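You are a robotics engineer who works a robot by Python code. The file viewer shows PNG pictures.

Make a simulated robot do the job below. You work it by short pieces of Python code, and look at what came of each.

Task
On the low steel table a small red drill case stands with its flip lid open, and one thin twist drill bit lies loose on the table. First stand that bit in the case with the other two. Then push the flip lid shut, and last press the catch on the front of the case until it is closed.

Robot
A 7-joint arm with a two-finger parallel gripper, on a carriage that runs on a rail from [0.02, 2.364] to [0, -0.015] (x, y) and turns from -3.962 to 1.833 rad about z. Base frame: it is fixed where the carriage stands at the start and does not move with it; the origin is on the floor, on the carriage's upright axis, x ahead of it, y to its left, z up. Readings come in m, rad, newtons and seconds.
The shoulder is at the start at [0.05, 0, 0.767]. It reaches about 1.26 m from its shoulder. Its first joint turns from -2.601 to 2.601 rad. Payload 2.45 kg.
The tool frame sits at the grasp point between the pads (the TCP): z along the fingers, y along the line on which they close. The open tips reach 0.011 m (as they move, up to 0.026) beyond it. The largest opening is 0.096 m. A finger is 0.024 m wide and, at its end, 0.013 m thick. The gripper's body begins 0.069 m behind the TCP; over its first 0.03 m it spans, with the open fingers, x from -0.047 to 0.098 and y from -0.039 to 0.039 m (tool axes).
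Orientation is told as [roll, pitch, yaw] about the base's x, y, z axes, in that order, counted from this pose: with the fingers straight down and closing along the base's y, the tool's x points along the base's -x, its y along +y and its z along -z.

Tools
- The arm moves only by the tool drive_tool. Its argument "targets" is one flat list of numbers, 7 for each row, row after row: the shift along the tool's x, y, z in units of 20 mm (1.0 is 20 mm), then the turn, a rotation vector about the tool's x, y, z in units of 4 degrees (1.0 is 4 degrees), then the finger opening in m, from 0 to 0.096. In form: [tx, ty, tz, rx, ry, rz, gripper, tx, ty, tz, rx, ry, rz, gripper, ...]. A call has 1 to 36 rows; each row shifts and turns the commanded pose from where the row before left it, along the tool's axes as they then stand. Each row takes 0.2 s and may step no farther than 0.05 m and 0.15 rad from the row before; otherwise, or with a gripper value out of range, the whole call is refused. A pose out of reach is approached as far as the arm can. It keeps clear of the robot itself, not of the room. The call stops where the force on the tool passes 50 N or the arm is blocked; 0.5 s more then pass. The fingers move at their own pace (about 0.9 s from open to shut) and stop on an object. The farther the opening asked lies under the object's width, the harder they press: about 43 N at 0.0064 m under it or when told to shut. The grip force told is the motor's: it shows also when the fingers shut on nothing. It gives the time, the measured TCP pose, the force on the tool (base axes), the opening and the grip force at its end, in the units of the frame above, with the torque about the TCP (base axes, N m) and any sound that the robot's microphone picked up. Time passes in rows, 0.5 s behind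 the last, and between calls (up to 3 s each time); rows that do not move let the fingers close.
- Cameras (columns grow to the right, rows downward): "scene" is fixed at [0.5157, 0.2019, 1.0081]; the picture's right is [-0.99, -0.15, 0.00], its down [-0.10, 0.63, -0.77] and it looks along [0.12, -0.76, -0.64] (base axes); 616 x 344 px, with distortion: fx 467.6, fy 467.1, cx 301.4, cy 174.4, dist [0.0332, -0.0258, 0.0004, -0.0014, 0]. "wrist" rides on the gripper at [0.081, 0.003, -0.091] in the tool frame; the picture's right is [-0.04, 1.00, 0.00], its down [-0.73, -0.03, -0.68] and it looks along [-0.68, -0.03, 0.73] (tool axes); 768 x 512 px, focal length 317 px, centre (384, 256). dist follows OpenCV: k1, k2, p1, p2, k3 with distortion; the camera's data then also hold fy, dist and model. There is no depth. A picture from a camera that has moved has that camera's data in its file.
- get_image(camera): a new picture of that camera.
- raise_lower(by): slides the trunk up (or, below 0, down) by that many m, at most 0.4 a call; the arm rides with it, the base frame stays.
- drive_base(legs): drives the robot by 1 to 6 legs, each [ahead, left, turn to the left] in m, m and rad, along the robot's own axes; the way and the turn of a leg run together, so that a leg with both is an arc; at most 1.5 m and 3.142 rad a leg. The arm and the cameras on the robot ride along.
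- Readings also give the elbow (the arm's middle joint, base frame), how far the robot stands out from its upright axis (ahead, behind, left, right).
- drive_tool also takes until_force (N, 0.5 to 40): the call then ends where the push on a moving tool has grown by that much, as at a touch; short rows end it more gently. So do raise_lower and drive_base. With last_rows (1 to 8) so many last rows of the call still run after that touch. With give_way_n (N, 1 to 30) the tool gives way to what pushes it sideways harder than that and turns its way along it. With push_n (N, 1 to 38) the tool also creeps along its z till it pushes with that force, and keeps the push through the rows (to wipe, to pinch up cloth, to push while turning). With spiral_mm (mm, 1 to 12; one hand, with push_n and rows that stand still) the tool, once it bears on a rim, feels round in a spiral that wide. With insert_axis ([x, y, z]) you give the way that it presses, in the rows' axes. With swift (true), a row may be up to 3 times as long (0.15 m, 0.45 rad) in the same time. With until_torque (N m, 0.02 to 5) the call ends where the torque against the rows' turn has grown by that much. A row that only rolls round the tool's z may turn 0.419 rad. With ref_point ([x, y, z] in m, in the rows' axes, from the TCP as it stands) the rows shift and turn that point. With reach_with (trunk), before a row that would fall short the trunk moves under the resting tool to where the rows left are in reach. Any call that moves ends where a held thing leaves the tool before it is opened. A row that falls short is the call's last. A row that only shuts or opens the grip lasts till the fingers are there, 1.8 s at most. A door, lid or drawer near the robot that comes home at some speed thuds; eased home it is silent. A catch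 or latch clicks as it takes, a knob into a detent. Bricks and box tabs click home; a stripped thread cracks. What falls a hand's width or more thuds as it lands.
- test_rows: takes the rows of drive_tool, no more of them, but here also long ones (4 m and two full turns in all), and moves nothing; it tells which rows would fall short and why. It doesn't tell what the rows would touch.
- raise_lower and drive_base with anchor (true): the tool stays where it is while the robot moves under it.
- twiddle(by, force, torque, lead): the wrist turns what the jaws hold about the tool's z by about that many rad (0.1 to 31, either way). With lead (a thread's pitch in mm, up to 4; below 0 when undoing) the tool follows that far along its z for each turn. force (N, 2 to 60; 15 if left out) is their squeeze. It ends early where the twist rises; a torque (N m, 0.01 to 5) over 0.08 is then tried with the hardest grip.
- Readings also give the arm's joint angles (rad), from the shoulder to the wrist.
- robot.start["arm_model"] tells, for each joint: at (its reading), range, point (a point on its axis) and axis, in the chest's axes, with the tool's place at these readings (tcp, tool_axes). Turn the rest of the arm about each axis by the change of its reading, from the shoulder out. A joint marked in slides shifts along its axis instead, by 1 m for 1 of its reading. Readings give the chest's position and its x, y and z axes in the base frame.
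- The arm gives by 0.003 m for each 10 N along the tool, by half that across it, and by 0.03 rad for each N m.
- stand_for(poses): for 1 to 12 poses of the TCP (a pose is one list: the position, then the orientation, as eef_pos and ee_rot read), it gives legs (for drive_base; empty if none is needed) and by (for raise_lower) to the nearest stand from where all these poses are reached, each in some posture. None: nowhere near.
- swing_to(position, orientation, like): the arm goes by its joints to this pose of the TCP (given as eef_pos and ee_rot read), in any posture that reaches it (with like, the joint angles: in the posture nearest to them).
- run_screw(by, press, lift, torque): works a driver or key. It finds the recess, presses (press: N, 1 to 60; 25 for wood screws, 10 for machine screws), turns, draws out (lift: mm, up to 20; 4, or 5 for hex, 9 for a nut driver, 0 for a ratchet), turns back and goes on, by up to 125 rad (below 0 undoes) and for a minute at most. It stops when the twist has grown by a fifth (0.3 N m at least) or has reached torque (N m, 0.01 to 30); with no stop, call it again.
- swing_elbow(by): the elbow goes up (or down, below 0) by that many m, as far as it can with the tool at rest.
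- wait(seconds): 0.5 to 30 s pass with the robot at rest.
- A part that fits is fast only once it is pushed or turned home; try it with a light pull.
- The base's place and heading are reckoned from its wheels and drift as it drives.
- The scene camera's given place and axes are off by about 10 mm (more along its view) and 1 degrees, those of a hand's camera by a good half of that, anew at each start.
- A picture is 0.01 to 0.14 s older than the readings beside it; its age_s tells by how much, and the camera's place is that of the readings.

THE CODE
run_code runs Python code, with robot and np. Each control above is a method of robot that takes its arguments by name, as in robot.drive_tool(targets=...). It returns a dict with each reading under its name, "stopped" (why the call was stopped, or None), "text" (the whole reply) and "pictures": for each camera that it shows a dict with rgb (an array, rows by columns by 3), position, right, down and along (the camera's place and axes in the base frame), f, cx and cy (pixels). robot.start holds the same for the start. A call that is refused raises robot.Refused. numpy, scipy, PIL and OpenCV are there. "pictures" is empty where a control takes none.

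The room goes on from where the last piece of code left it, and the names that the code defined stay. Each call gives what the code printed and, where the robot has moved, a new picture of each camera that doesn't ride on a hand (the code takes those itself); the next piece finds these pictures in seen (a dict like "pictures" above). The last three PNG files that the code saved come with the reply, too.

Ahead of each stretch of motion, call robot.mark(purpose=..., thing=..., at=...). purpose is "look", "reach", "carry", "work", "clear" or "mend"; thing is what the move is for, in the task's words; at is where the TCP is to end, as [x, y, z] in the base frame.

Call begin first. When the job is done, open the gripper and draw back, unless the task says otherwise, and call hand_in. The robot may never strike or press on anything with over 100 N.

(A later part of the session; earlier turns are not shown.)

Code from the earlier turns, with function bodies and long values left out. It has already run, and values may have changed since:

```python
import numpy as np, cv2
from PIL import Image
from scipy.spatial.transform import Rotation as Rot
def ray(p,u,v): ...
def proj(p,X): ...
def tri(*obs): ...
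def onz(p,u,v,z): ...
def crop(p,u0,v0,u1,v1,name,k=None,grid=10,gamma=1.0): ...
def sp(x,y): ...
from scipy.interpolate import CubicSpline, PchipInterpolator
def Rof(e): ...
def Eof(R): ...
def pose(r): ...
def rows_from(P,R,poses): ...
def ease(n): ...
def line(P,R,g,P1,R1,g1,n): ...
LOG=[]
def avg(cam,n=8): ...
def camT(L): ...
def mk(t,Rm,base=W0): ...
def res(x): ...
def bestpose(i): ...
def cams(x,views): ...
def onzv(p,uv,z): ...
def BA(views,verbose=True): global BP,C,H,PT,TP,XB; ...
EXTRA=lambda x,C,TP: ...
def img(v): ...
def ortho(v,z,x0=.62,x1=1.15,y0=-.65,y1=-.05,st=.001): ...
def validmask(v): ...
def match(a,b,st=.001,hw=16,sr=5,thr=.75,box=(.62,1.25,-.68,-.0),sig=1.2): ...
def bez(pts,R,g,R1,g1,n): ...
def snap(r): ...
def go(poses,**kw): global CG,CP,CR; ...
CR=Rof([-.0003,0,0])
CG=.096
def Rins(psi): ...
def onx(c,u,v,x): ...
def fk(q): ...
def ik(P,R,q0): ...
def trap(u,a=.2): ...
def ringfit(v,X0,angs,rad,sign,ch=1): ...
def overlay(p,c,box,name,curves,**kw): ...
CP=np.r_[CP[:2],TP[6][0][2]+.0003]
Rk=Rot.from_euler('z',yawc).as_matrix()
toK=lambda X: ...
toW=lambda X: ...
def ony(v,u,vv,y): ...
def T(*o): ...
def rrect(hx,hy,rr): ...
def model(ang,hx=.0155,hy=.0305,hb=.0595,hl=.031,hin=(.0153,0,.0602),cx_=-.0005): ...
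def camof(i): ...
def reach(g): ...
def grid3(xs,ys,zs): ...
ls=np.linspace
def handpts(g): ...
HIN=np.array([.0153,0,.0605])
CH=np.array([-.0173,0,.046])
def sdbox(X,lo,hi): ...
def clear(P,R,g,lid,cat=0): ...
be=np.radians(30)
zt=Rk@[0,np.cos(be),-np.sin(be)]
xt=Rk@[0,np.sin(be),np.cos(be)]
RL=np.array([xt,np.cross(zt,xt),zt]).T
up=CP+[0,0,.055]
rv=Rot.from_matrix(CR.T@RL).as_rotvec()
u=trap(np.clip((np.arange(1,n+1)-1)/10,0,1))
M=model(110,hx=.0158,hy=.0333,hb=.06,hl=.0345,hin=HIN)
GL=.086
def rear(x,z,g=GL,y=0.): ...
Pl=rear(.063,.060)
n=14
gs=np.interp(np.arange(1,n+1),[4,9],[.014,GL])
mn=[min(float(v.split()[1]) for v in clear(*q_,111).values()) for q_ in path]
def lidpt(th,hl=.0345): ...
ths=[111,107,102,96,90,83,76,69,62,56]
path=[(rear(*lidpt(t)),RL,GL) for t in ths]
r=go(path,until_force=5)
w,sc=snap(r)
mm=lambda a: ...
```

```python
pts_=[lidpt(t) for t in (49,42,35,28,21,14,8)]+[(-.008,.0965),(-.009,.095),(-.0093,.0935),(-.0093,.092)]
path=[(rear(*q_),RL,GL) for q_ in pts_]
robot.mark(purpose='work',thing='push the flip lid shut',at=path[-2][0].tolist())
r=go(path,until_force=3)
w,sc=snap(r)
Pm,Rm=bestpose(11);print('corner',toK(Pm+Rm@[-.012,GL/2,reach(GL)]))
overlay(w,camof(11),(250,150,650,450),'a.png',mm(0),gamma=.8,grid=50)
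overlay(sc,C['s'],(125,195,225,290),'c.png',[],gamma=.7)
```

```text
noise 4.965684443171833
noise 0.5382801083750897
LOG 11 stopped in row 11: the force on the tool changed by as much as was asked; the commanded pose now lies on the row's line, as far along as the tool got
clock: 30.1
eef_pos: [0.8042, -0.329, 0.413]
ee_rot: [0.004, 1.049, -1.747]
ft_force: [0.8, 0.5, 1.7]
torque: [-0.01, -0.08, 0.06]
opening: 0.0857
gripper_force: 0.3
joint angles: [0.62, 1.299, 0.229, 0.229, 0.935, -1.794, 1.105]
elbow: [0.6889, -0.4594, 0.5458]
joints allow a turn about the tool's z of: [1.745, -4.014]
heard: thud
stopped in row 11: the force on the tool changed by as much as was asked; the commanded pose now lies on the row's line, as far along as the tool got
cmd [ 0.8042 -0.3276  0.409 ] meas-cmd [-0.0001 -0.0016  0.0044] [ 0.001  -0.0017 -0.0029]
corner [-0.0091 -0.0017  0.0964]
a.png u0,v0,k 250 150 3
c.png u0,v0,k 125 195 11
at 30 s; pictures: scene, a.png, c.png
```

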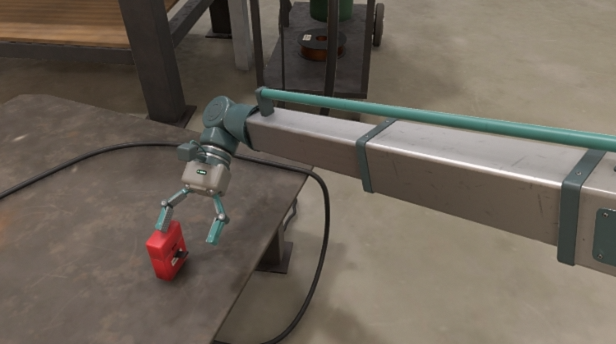

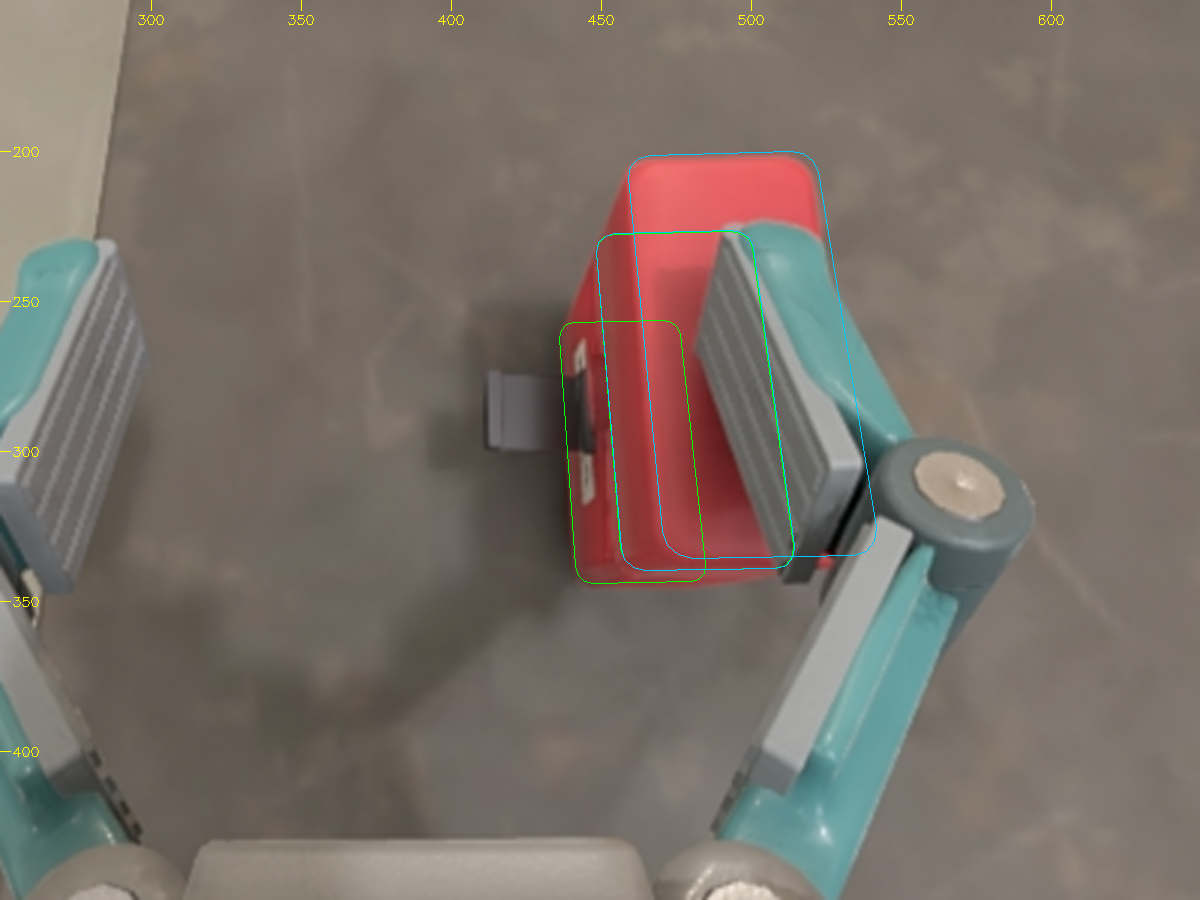

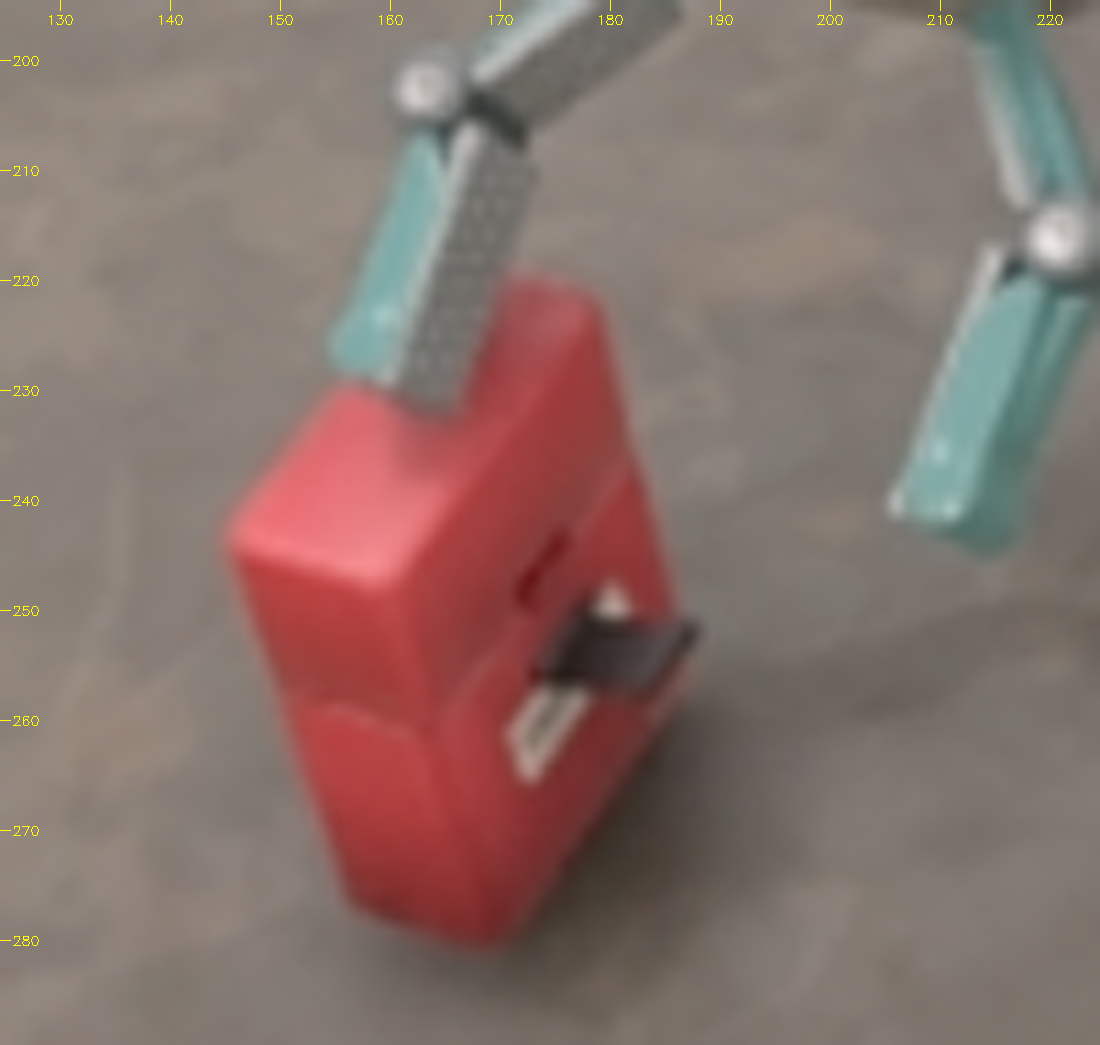

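```python
C[10]=camof(10);C[11]=camof(11);C[9]=camof(9)
print(T((10,347.5,301),(11,412.7,298.5),(1,417.5,87)),T((10,348,275.5),(11,412.7,273.5),(1,444,91.5)))
print(T((11,411.3,299),(1,417,84.5)), T((11,446.5,300),(1,409.5,121),(2,750,336)))
CP=np.r_[CP[:2],bestpose(11)[0][2]+.0002]
XC=-.0015
def front(z,g,xc=XC,yu=.007):  # z: height of the pad's upper edge at the catch's near side (y=-0.008); yu: y of the upper tip corner
    return toW([xc,yu,z-(yu+.008)*np.tan(be)])-RL@[.012,0,reach(g)]
Pk=front(.039,.064)
def spl(pts,gs_,n):
    pts=np.array(pts);d=np.r_[0,np.cumsum(np.linalg.norm(np.diff(pts,axis=0),axis=1)**.7)];d/=d[-1]
    f=PchipInterpolator(d,pts);return [(f(t),RL,float(np.interp(t,d,gs_))) for t in trap(np.arange(1,n+1)/n,.15)]
path=spl([CP,rear(-.004,.102),rear(.022,.101),front(.085,.09,XC+.001),front(.041,.09,XC-.001)],[GL,GL,.09,.09,.09],12)
path+=[(front(.039,.09,XC-.001),RL,.09),(front(.039,.077),RL,.077),(Pk,RL,.064)]
for q_ in path: print(toK(q_[0]),round(q_[2],3),clear(*q_,0))
print(robot.test_rows(targets=rows_from(CP,CR,path))['text'])
q=ik(Pk,RL,np.array(r['joint angles']));print(q,fk(q)[2][5])
```

```text
(array([-38.7658,  -8.0687,  51.1848]), array([0.1, 0.5, 0.5])) (array([-38.4907,   7.5173,  51.6564]), array([0.2, 0.6, 0.4]))
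(array([-39.6874,  -8.3302,  50.2767]), array([0.3, 0.3])) (array([-17.7051,  -8.4801,  46.2398]), array([0.6, 0.6, 0.2]))
[-0.0511 -0.0063  0.1162] 0.086 {'tip+': 'lid 4.2', 'link+': 'lid 20.1', 'tip-': 'catch 73.6', 'link-': 'lid 74.4', 'body': 'lid 56.4'}
[-0.046  -0.0063  0.1195] 0.086 {'tip+': 'lid 7.5', 'link+': 'lid 23.4', 'tip-': 'catch 72.4', 'link-': 'lid 72.4', 'body': 'lid 58.1'}
[-0.0343 -0.0061  0.1192] 0.088 {'tip+': 'lid 7.6', 'link+': 'lid 24.5', 'tip-': 'lid 62.5', 'link-': 'lid 64.0', 'body': 'lid 57.8'}
[-0.0223 -0.0062  0.1186] 0.09 {'tip+': 'lid 10.4', 'link+': 'lid 28.8', 'tip-': 'lid 51.5', 'link-': 'lid 55.6', 'body': 'lid 57.6'}
[-0.0143 -0.0071  0.1137] 0.09 {'tip+': 'lid 15.6', 'link+': 'lid 29.0', 'tip-': 'lid 43.2', 'link-': 'lid 47.3', 'body': 'lid 55.8'}
[-0.0071 -0.0084  0.1005] 0.09 {'tip+': 'lid 22.6', 'link+': 'lid 25.4', 'tip-': 'lid 35.9', 'link-': 'lid 35.2', 'body': 'lid 50.5'}
[-0.002  -0.0096  0.0841] 0.09 {'tip+': 'lid 27.7', 'link+': 'lid 24.1', 'tip-': 'catch 19.8', 'link-': 'lid 26.3', 'body': 'lid 43.2'}
[-0.0005 -0.0099  0.0696] 0.09 {'tip+': 'body 29.0', 'link+': 'lid 20.5', 'tip-': 'catch 6.9', 'link-': 'lid 20.6', 'body': 'lid 36.1'}
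[-0.0006 -0.0099  0.0565] 0.09 {'tip+': 'body 28.9', 'link+': 'lid 18.2', 'tip-': 'catch 5.8', 'link-': 'lid 18.4', 'body': 'lid 29.6'}
[-0.0011 -0.0099  0.0431] 0.09 {'tip+': 'table 26.4', 'link+': 'lid 17.9', 'tip-': 'catch 6.3', 'link-': 'lid 18.8', 'body': 'lid 23.1'}
[-0.002  -0.0099  0.032 ] 0.09 {'tip+': 'table 15.3', 'link+': 'lid 17.2', 'tip-': 'catch 7.2', 'link-': 'lid 19.5', 'body': 'lid 17.4'}
[-0.0025 -0.0099  0.0282] 0.09 {'tip+': 'table 11.6', 'link+': 'lid 16.9', 'tip-': 'catch 8.3', 'link-': 'lid 19.8', 'body': 'lid 15.5'}
[-0.0025 -0.0099  0.0262] 0.09 {'tip+': 'table 9.6', 'link+': 'body 16.8', 'tip-': 'catch 9.1', 'link-': 'body 19.8', 'body': 'lid 14.8'}
[-0.0015 -0.0141  0.0286] 0.077 {'tip+': 'table 9.6', 'link+': 'body 16.5', 'tip-': 'catch 4.8', 'link-': 'body 18.2', 'body': 'lid 19.5'}
[-0.0015 -0.0171  0.0304] 0.064 {'tip+': 'table 9.6', 'link+': 'body 13.5', 'tip-': 'catch 4.8', 'link-': 'body 15.4', 'body': 'lid 23.0'}
every row is in reach
[ 0.6048  1.2327  0.2657  0.2657  0.9271 -1.7454  1.0581] [ 0.8194 -0.5318  0.4382]
at 30 s; pictures: scene
```

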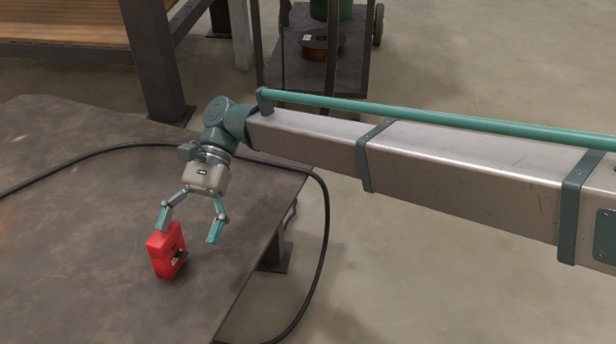

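```python
robot.mark(purpose='reach',thing='catch on the front of the case',at=Pk.tolist())
r=go(path)
w,sc=snap(r)
overlay(w,camof(12),(200,100,600,450),'a.png',mm(0),gamma=.8,grid=50)
crop(sc,125,195,225,300,'c.png',gamma=.7)
```

```text
noise 3.0101724864208785
noise 0.5375721315062267
LOG 12 None
clock: 33.5
eef_pos: [0.852, -0.3466, 0.3283]
ee_rot: [0.001, 1.048, -1.751]
ft_force: [0.5, -0.7, -0.1]
torque: [0.02, -0.05, 0.03]
opening: 0.0634
gripper_force: 0.1
joint angles: [0.606, 1.23, 0.265, 0.265, 0.93, -1.744, 1.058]
elbow: [0.7411, -0.4787, 0.4702]
joints allow a turn about the tool's z of: [1.92, -4.014]
cmd [ 0.8523 -0.3471  0.3299] meas-cmd [-0.0004  0.0004 -0.0012] [ 0.0008 -0.0001 -0.0038]
a.png u0,v0,k 200 100 3
c.png u0,v0,k 125 195 10
at 34 s; pictures: scene, a.png, c.png
```

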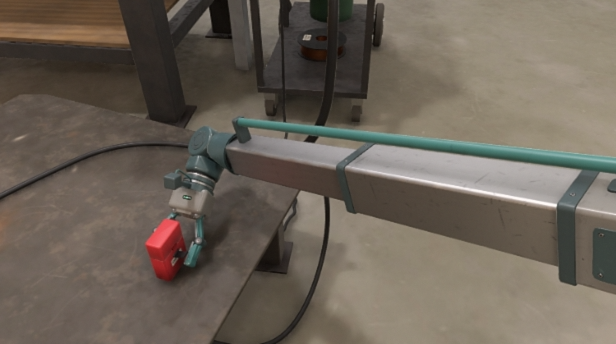

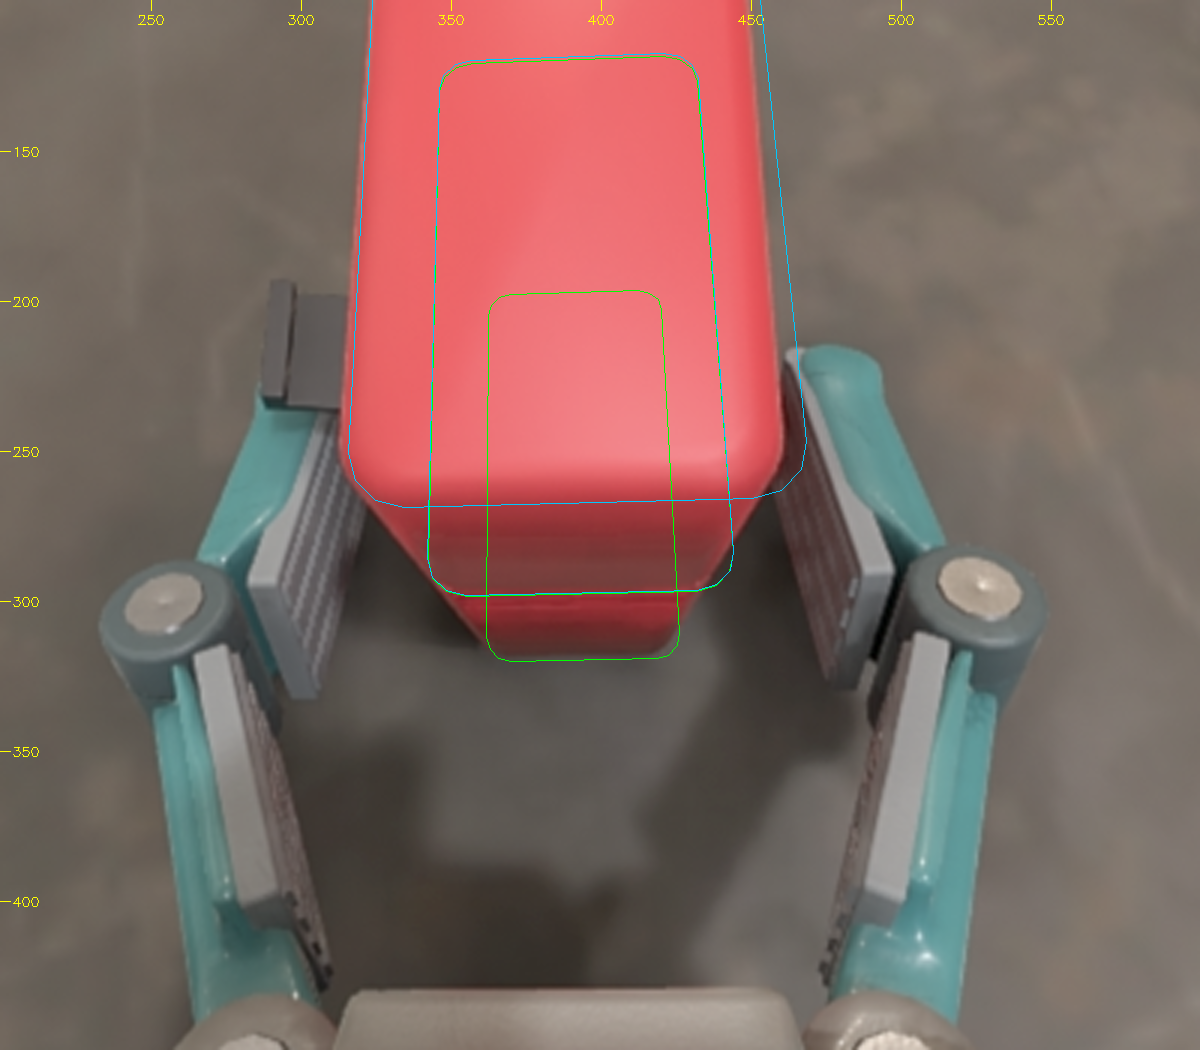

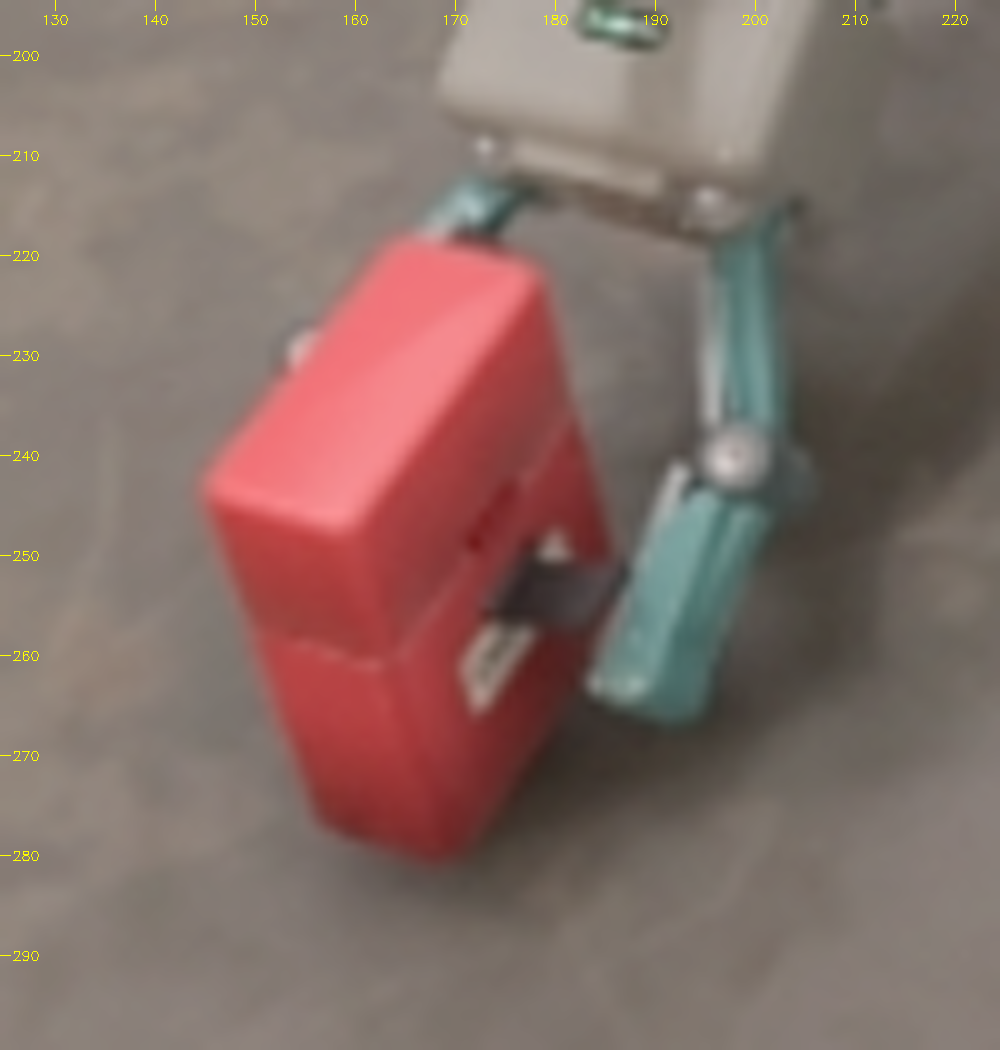

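```python
seq=[(.044,.064,-.0015,.007),(.048,.064,-.0015,.007),(.052,.064,-.0015,.007),(.0555,.0605,-.0015,.007),(.059,.057,-.0015,.007),(.062,.0535,-.0015,.0075),(.065,.050,-.0018,.008),(.070,.0465,-.002,.009),(.076,.0465,-.0022,.010),(.081,.0465,-.0022,.011)]
path=[(front(*q_),RL,q_[1]) for q_ in seq]
for q_ in path:
    a=next((a for a in range(0,91,2) if not(lambda t:t.startswith('catch') and float(t.split()[1])<0)(clear(*q_,0,a)['tip-']) and all(not(lambda t:t.startswith('catch') and float(t.split()[1])<0)(clear(*q_,0,b)['tip-']) for b in range(a,91,6))),None);print(a,clear(*q_,0,a))
robot.mark(purpose='work',thing='swing the catch up and press it closed',at=path[-1][0].tolist())
r=go(path,until_force=5)
w,sc=snap(r)
overlay(w,camof(13),(260,120,520,380),'a.png',mm(0),gamma=.8,grid=20)
crop(sc,125,195,225,300,'c.png',gamma=.7)
```

```text
0 {'tip+': 'table 14.6', 'link+': 'lid 13.7', 'tip-': 'catch 0.4', 'link-': 'lid 15.5', 'body': 'lid 25.2'}
10 {'tip+': 'body 15.0', 'link+': 'lid 13.7', 'tip-': 'catch 0.2', 'link-': 'lid 15.5', 'body': 'lid 27.5'}
24 {'tip+': 'body 15.0', 'link+': 'lid 13.7', 'tip-': 'catch 0.2', 'link-': 'lid 15.5', 'body': 'lid 29.2'}
36 {'tip+': 'body 13.2', 'link+': 'lid 12.7', 'tip-': 'catch -0.0', 'link-': 'lid 14.5', 'body': 'lid 31.8'}
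50 {'tip+': 'body 11.5', 'link+': 'lid 11.5', 'tip-': 'catch 0.2', 'link-': 'lid 13.5', 'body': 'lid 34.3'}
60 {'tip+': 'body 9.7', 'link+': 'lid 10.1', 'tip-': 'catch 0.1', 'link-': 'lid 12.0', 'body': 'lid 35.7'}
68 {'tip+': 'body 7.7', 'link+': 'lid 8.5', 'tip-': 'catch 0.4', 'link-': 'lid 10.9', 'body': 'lid 37.2'}
74 {'tip+': 'body 5.7', 'link+': 'lid 6.7', 'tip-': 'catch 0.3', 'link-': 'lid 9.5', 'body': 'lid 39.0'}
74 {'tip+': 'body 5.5', 'link+': 'lid 6.1', 'tip-': 'catch 0.5', 'link-': 'lid 9.4', 'body': 'lid 41.0'}
74 {'tip+': 'body 5.5', 'link+': 'lid 6.1', 'tip-': 'catch 0.5', 'link-': 'lid 9.4', 'body': 'lid 42.2'}
noise 8.424255128323425
noise 0.5374864129181665
LOG 13 None
clock: 36.0
eef_pos: [0.8509, -0.3466, 0.3697]
ee_rot: [-0.001, 1.048, -1.751]
ft_force: [-0.8, 0.4, -0.5]
torque: [0.01, -0.01, 0.0]
opening: 0.0459
gripper_force: 0.1
joint angles: [0.606, 1.271, 0.258, 0.258, 0.934, -1.768, 1.091]
elbow: [0.7412, -0.4776, 0.5083]
joints allow a turn about the tool's z of: [1.92, -4.014]
cmd [ 0.8518 -0.3457  0.3711] meas-cmd [-0.0011 -0.0006 -0.0011] [ 0.0012  0.0012 -0.0029]
a.png u0,v0,k 260 120 4
c.png u0,v0,k 125 195 10
at 36 s; pictures: scene, a.png, c.png
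```

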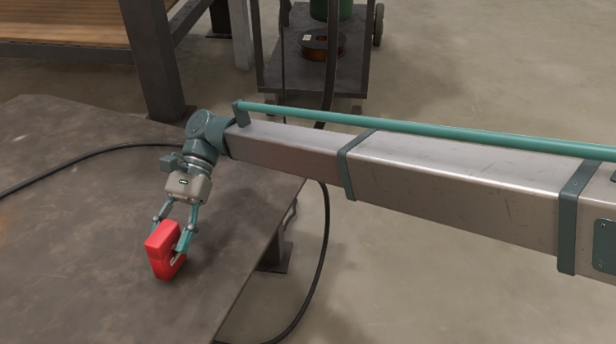

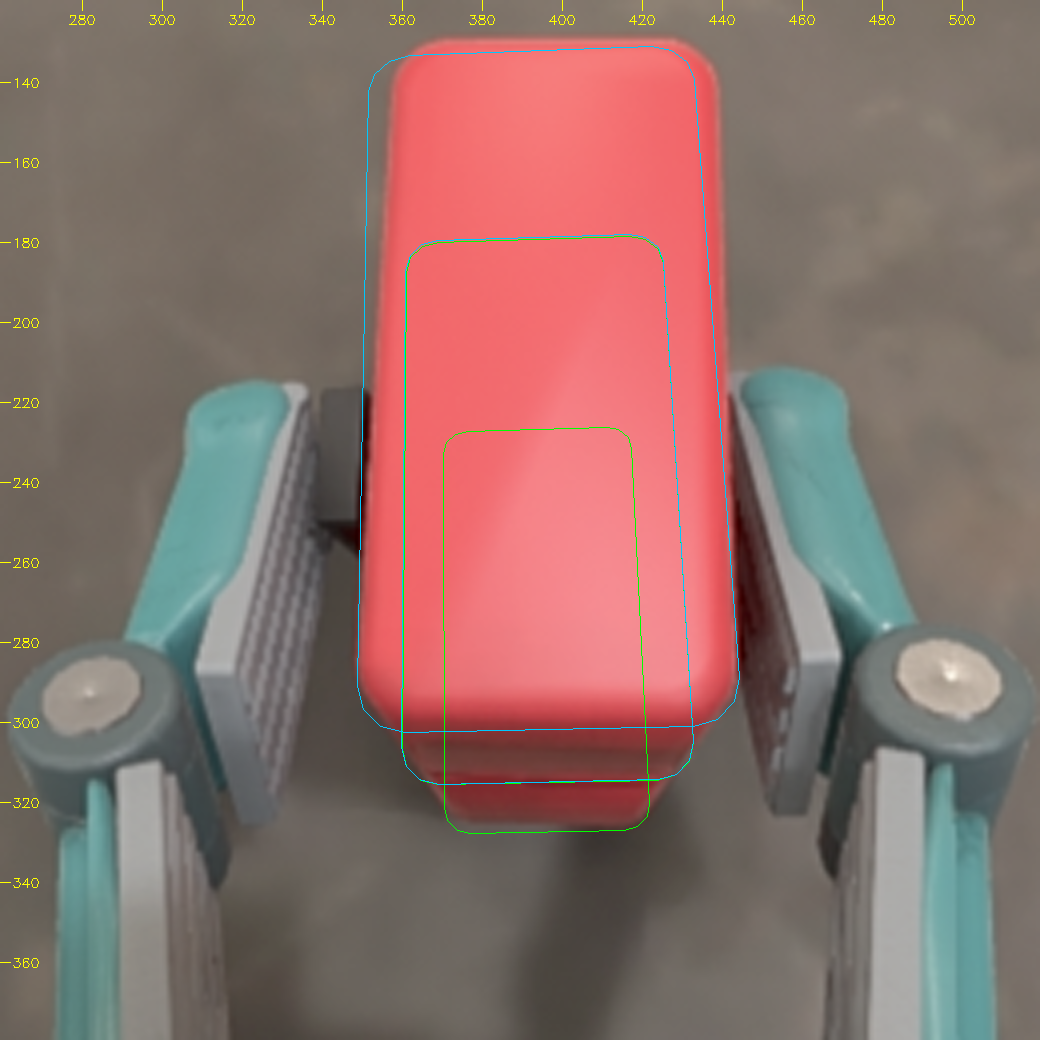

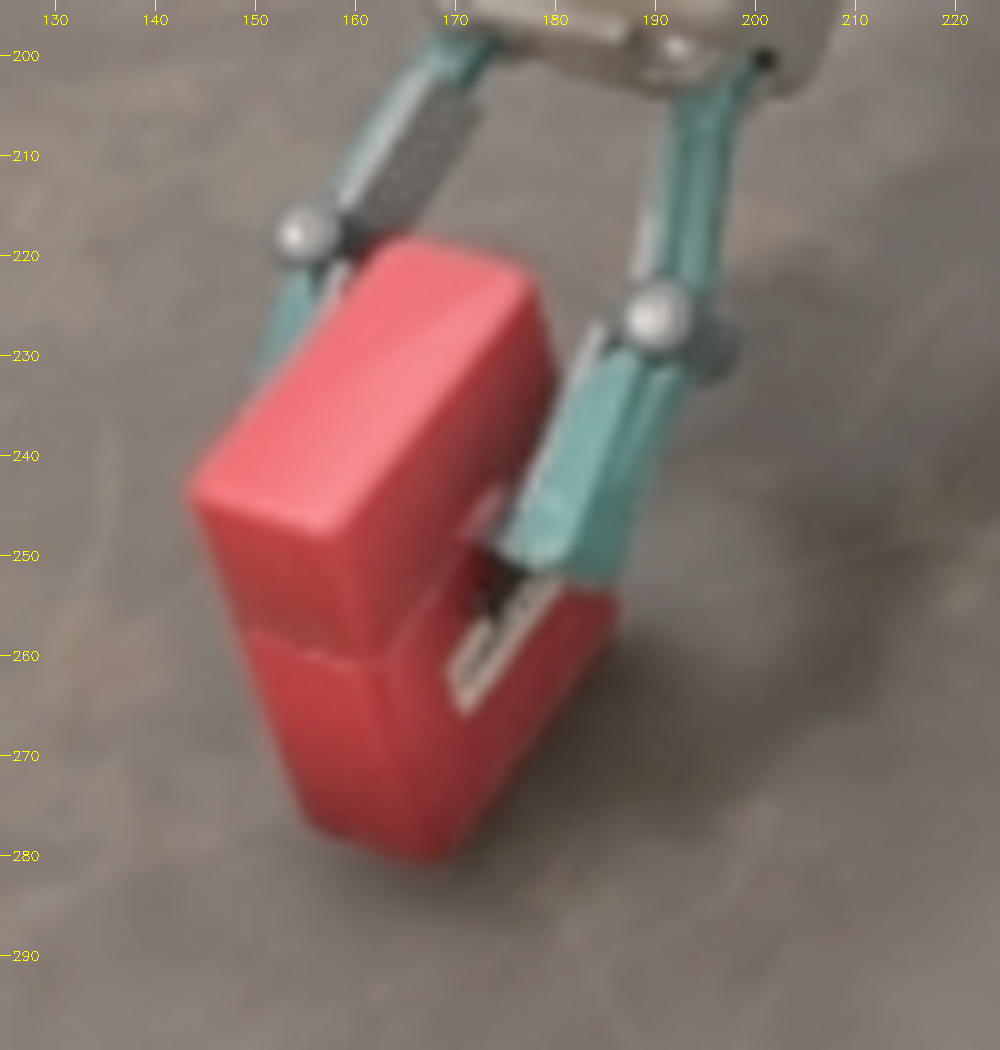

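```python
path=[(front(.081,g,-.0018,.011),RL,g) for g in (.043,.0395,.036,.0325)]
robot.mark(purpose='work',thing='press the catch closed',at=path[-1][0].tolist())
r=go(path)
w,sc=snap(r)
overlay(w,camof(14),(260,120,520,380),'a.png',mm(0),gamma=.8,grid=20)
crop(sc,125,195,225,300,'c.png',gamma=.7)
```

```text
noise 5.625295506703208
noise 0.5373413915800955
LOG 14 None
clock: 37.4
eef_pos: [0.8526, -0.3465, 0.3709]
ee_rot: [-0.002, 1.049, -1.752]
ft_force: [1.1, -1.1, -0.1]
torque: [0.03, 0.03, 0.02]
opening: 0.0378
gripper_force: 25.2
joint angles: [0.606, 1.272, 0.258, 0.258, 0.934, -1.768, 1.093]
elbow: [0.7408, -0.4791, 0.5085]
joints allow a turn about the tool's z of: [1.92, -4.014]
heard: click
cmd [ 0.852  -0.3469  0.3717] meas-cmd [ 0.0003  0.     -0.0008] [ 0.0008  0.0015 -0.0044]
a.png u0,v0,k 260 120 4
c.png u0,v0,k 125 195 10
at 37 s; pictures: scene, a.png, c.png
```

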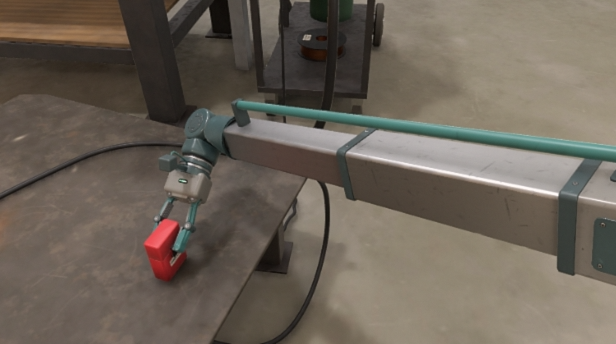

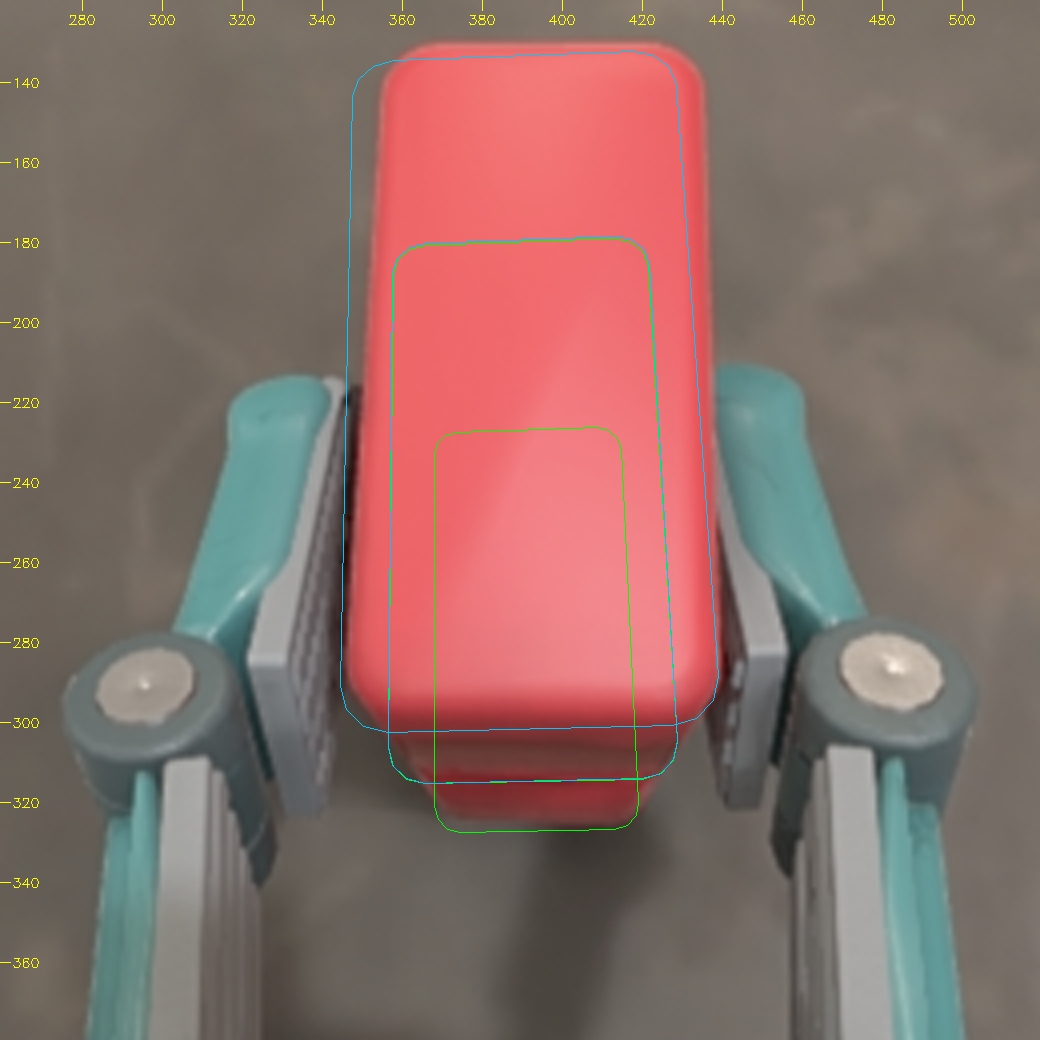

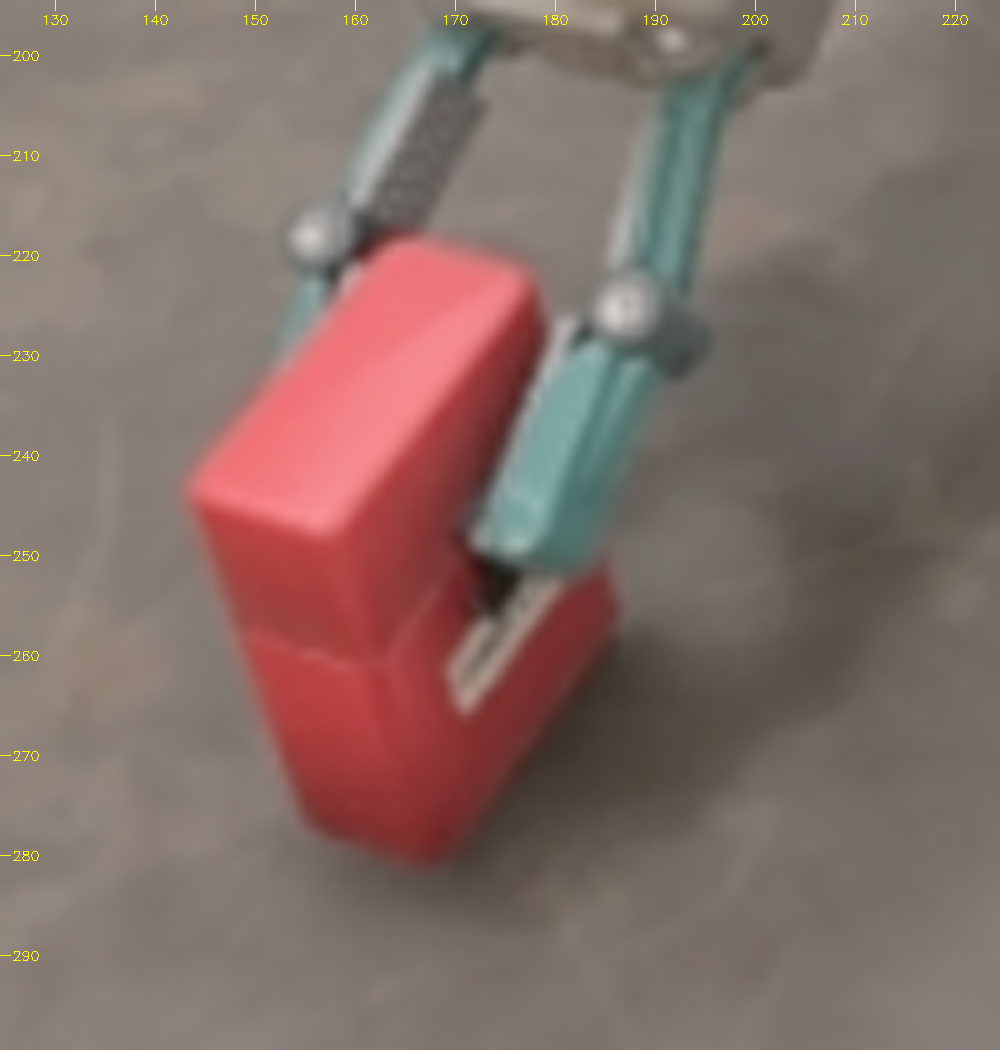

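```python
Pe=CP+Rk@[-.02,-.06,.075]
path=[(CP,RL,.045),(CP-.002*RL[:,2],RL,.06)]
path+=bez([path[-1][0],CP+Rk@[0,-.04,.04],Pe],RL,.064,RL,.08,8)
print([min(float(v.split()[1]) for v in clear(*q_,0,88).values()) for q_ in path])
robot.mark(purpose='clear',thing='closed drill case',at=Pe.tolist())
r=go(path)
w,sc=snap(r)
Image.fromarray(w['rgb']).save('b.png')
C[15]=camof(15);uv=proj(C[15],toW([-.01,0,.06])).astype(int);print(uv)
crop(w,uv[0]-50,uv[1]-85,uv[0]+75,uv[1]+90,'a.png',gamma=.8)
crop(sc,125,195,225,300,'c.png',gamma=.7)
```

```text
[4.7, 12.2, 14.6, 15.7, 15.4, 15.1, 24.7, 36.6, 45.6, 49.1]
noise 4.46321713901132
noise 0.5373104072887319
LOG 15 None
clock: 40.3
eef_pos: [0.8234, -0.4032, 0.4456]
ee_rot: [0.0, 1.048, -1.751]
ft_force: [0.3, -0.4, 1.0]
torque: [0.01, 0.0, 0.02]
opening: 0.0791
gripper_force: 0.1
joint angles: [0.672, 1.349, 0.253, 0.253, 0.922, -1.864, 1.115]
elbow: [0.7118, -0.5267, 0.5759]
joints allow a turn about the tool's z of: [1.745, -4.014]
cmd [ 0.8218 -0.4024  0.4467] meas-cmd [ 0.0008 -0.0004 -0.0005] [ 0.0002  0.0009 -0.0041]
[403 201]
a.png u0,v0,k 353 116 6
c.png u0,v0,k 125 195 10
at 40 s; pictures: scene, b.png, a.png, c.png
```

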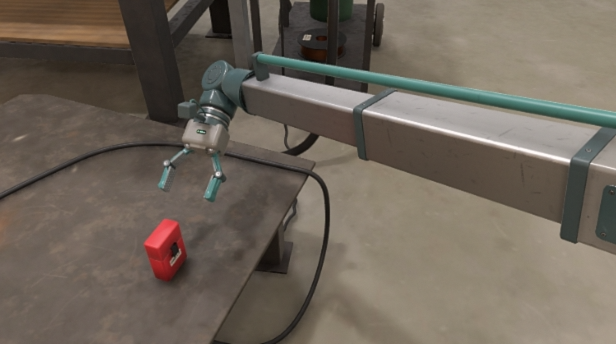

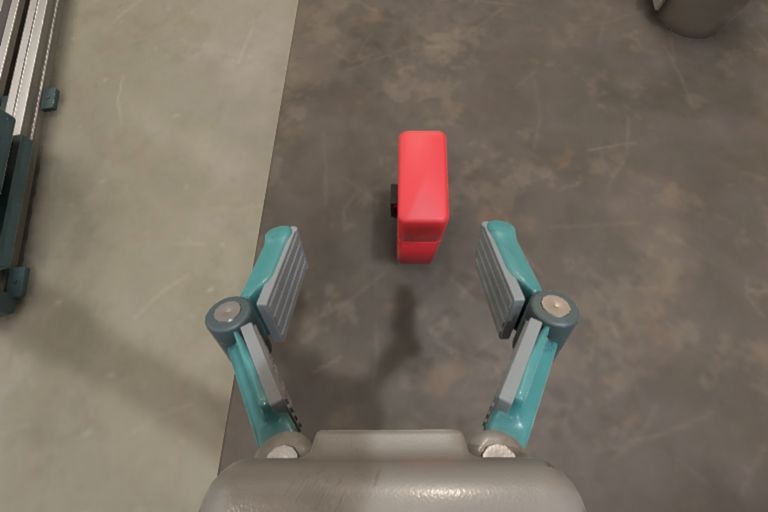

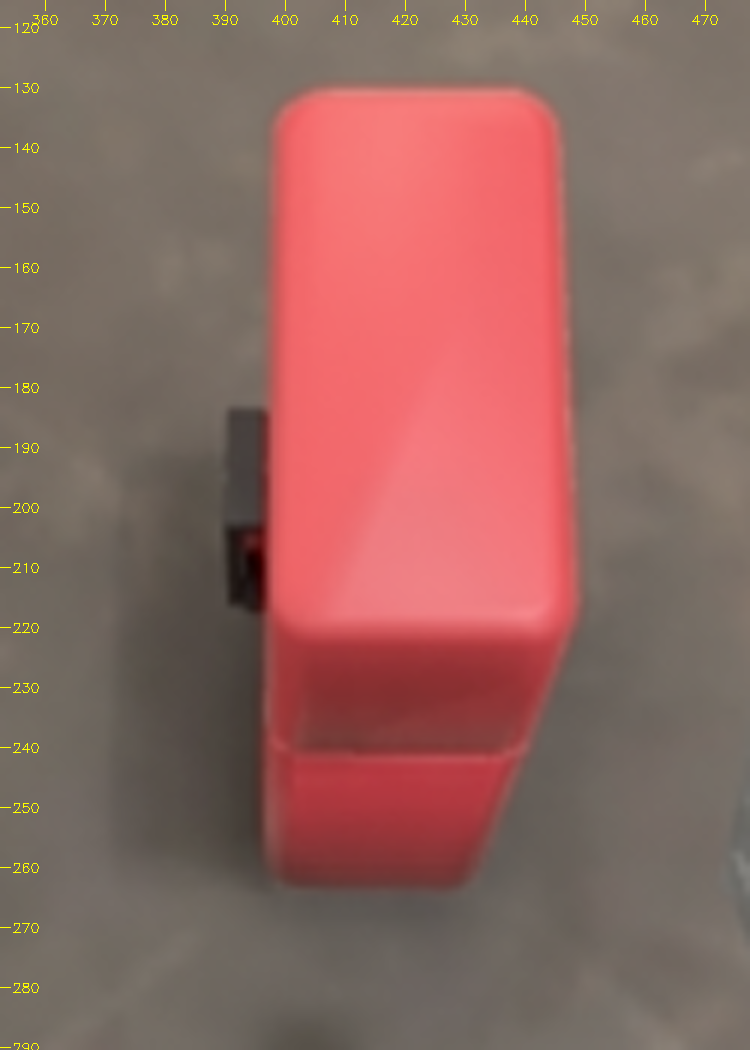

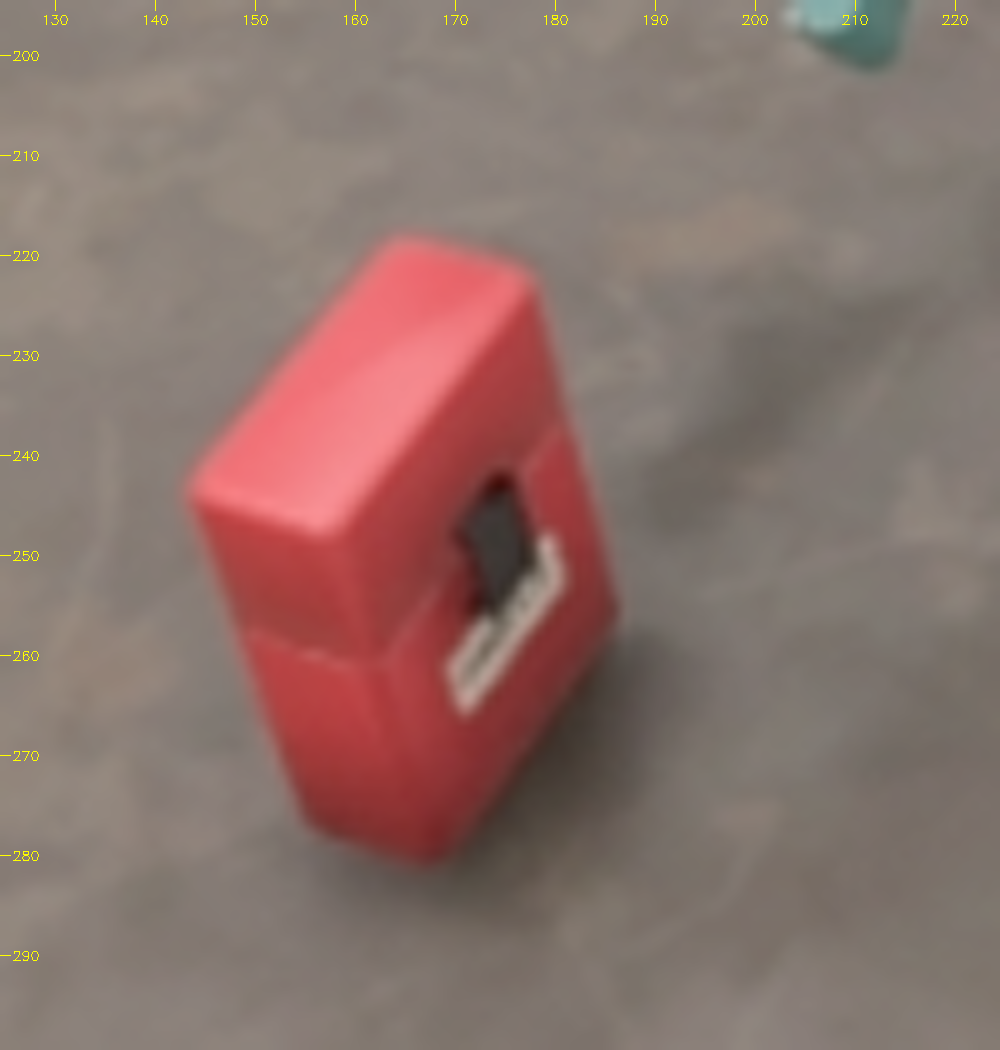

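Request:
hand_in()

```text
Handed in.
```

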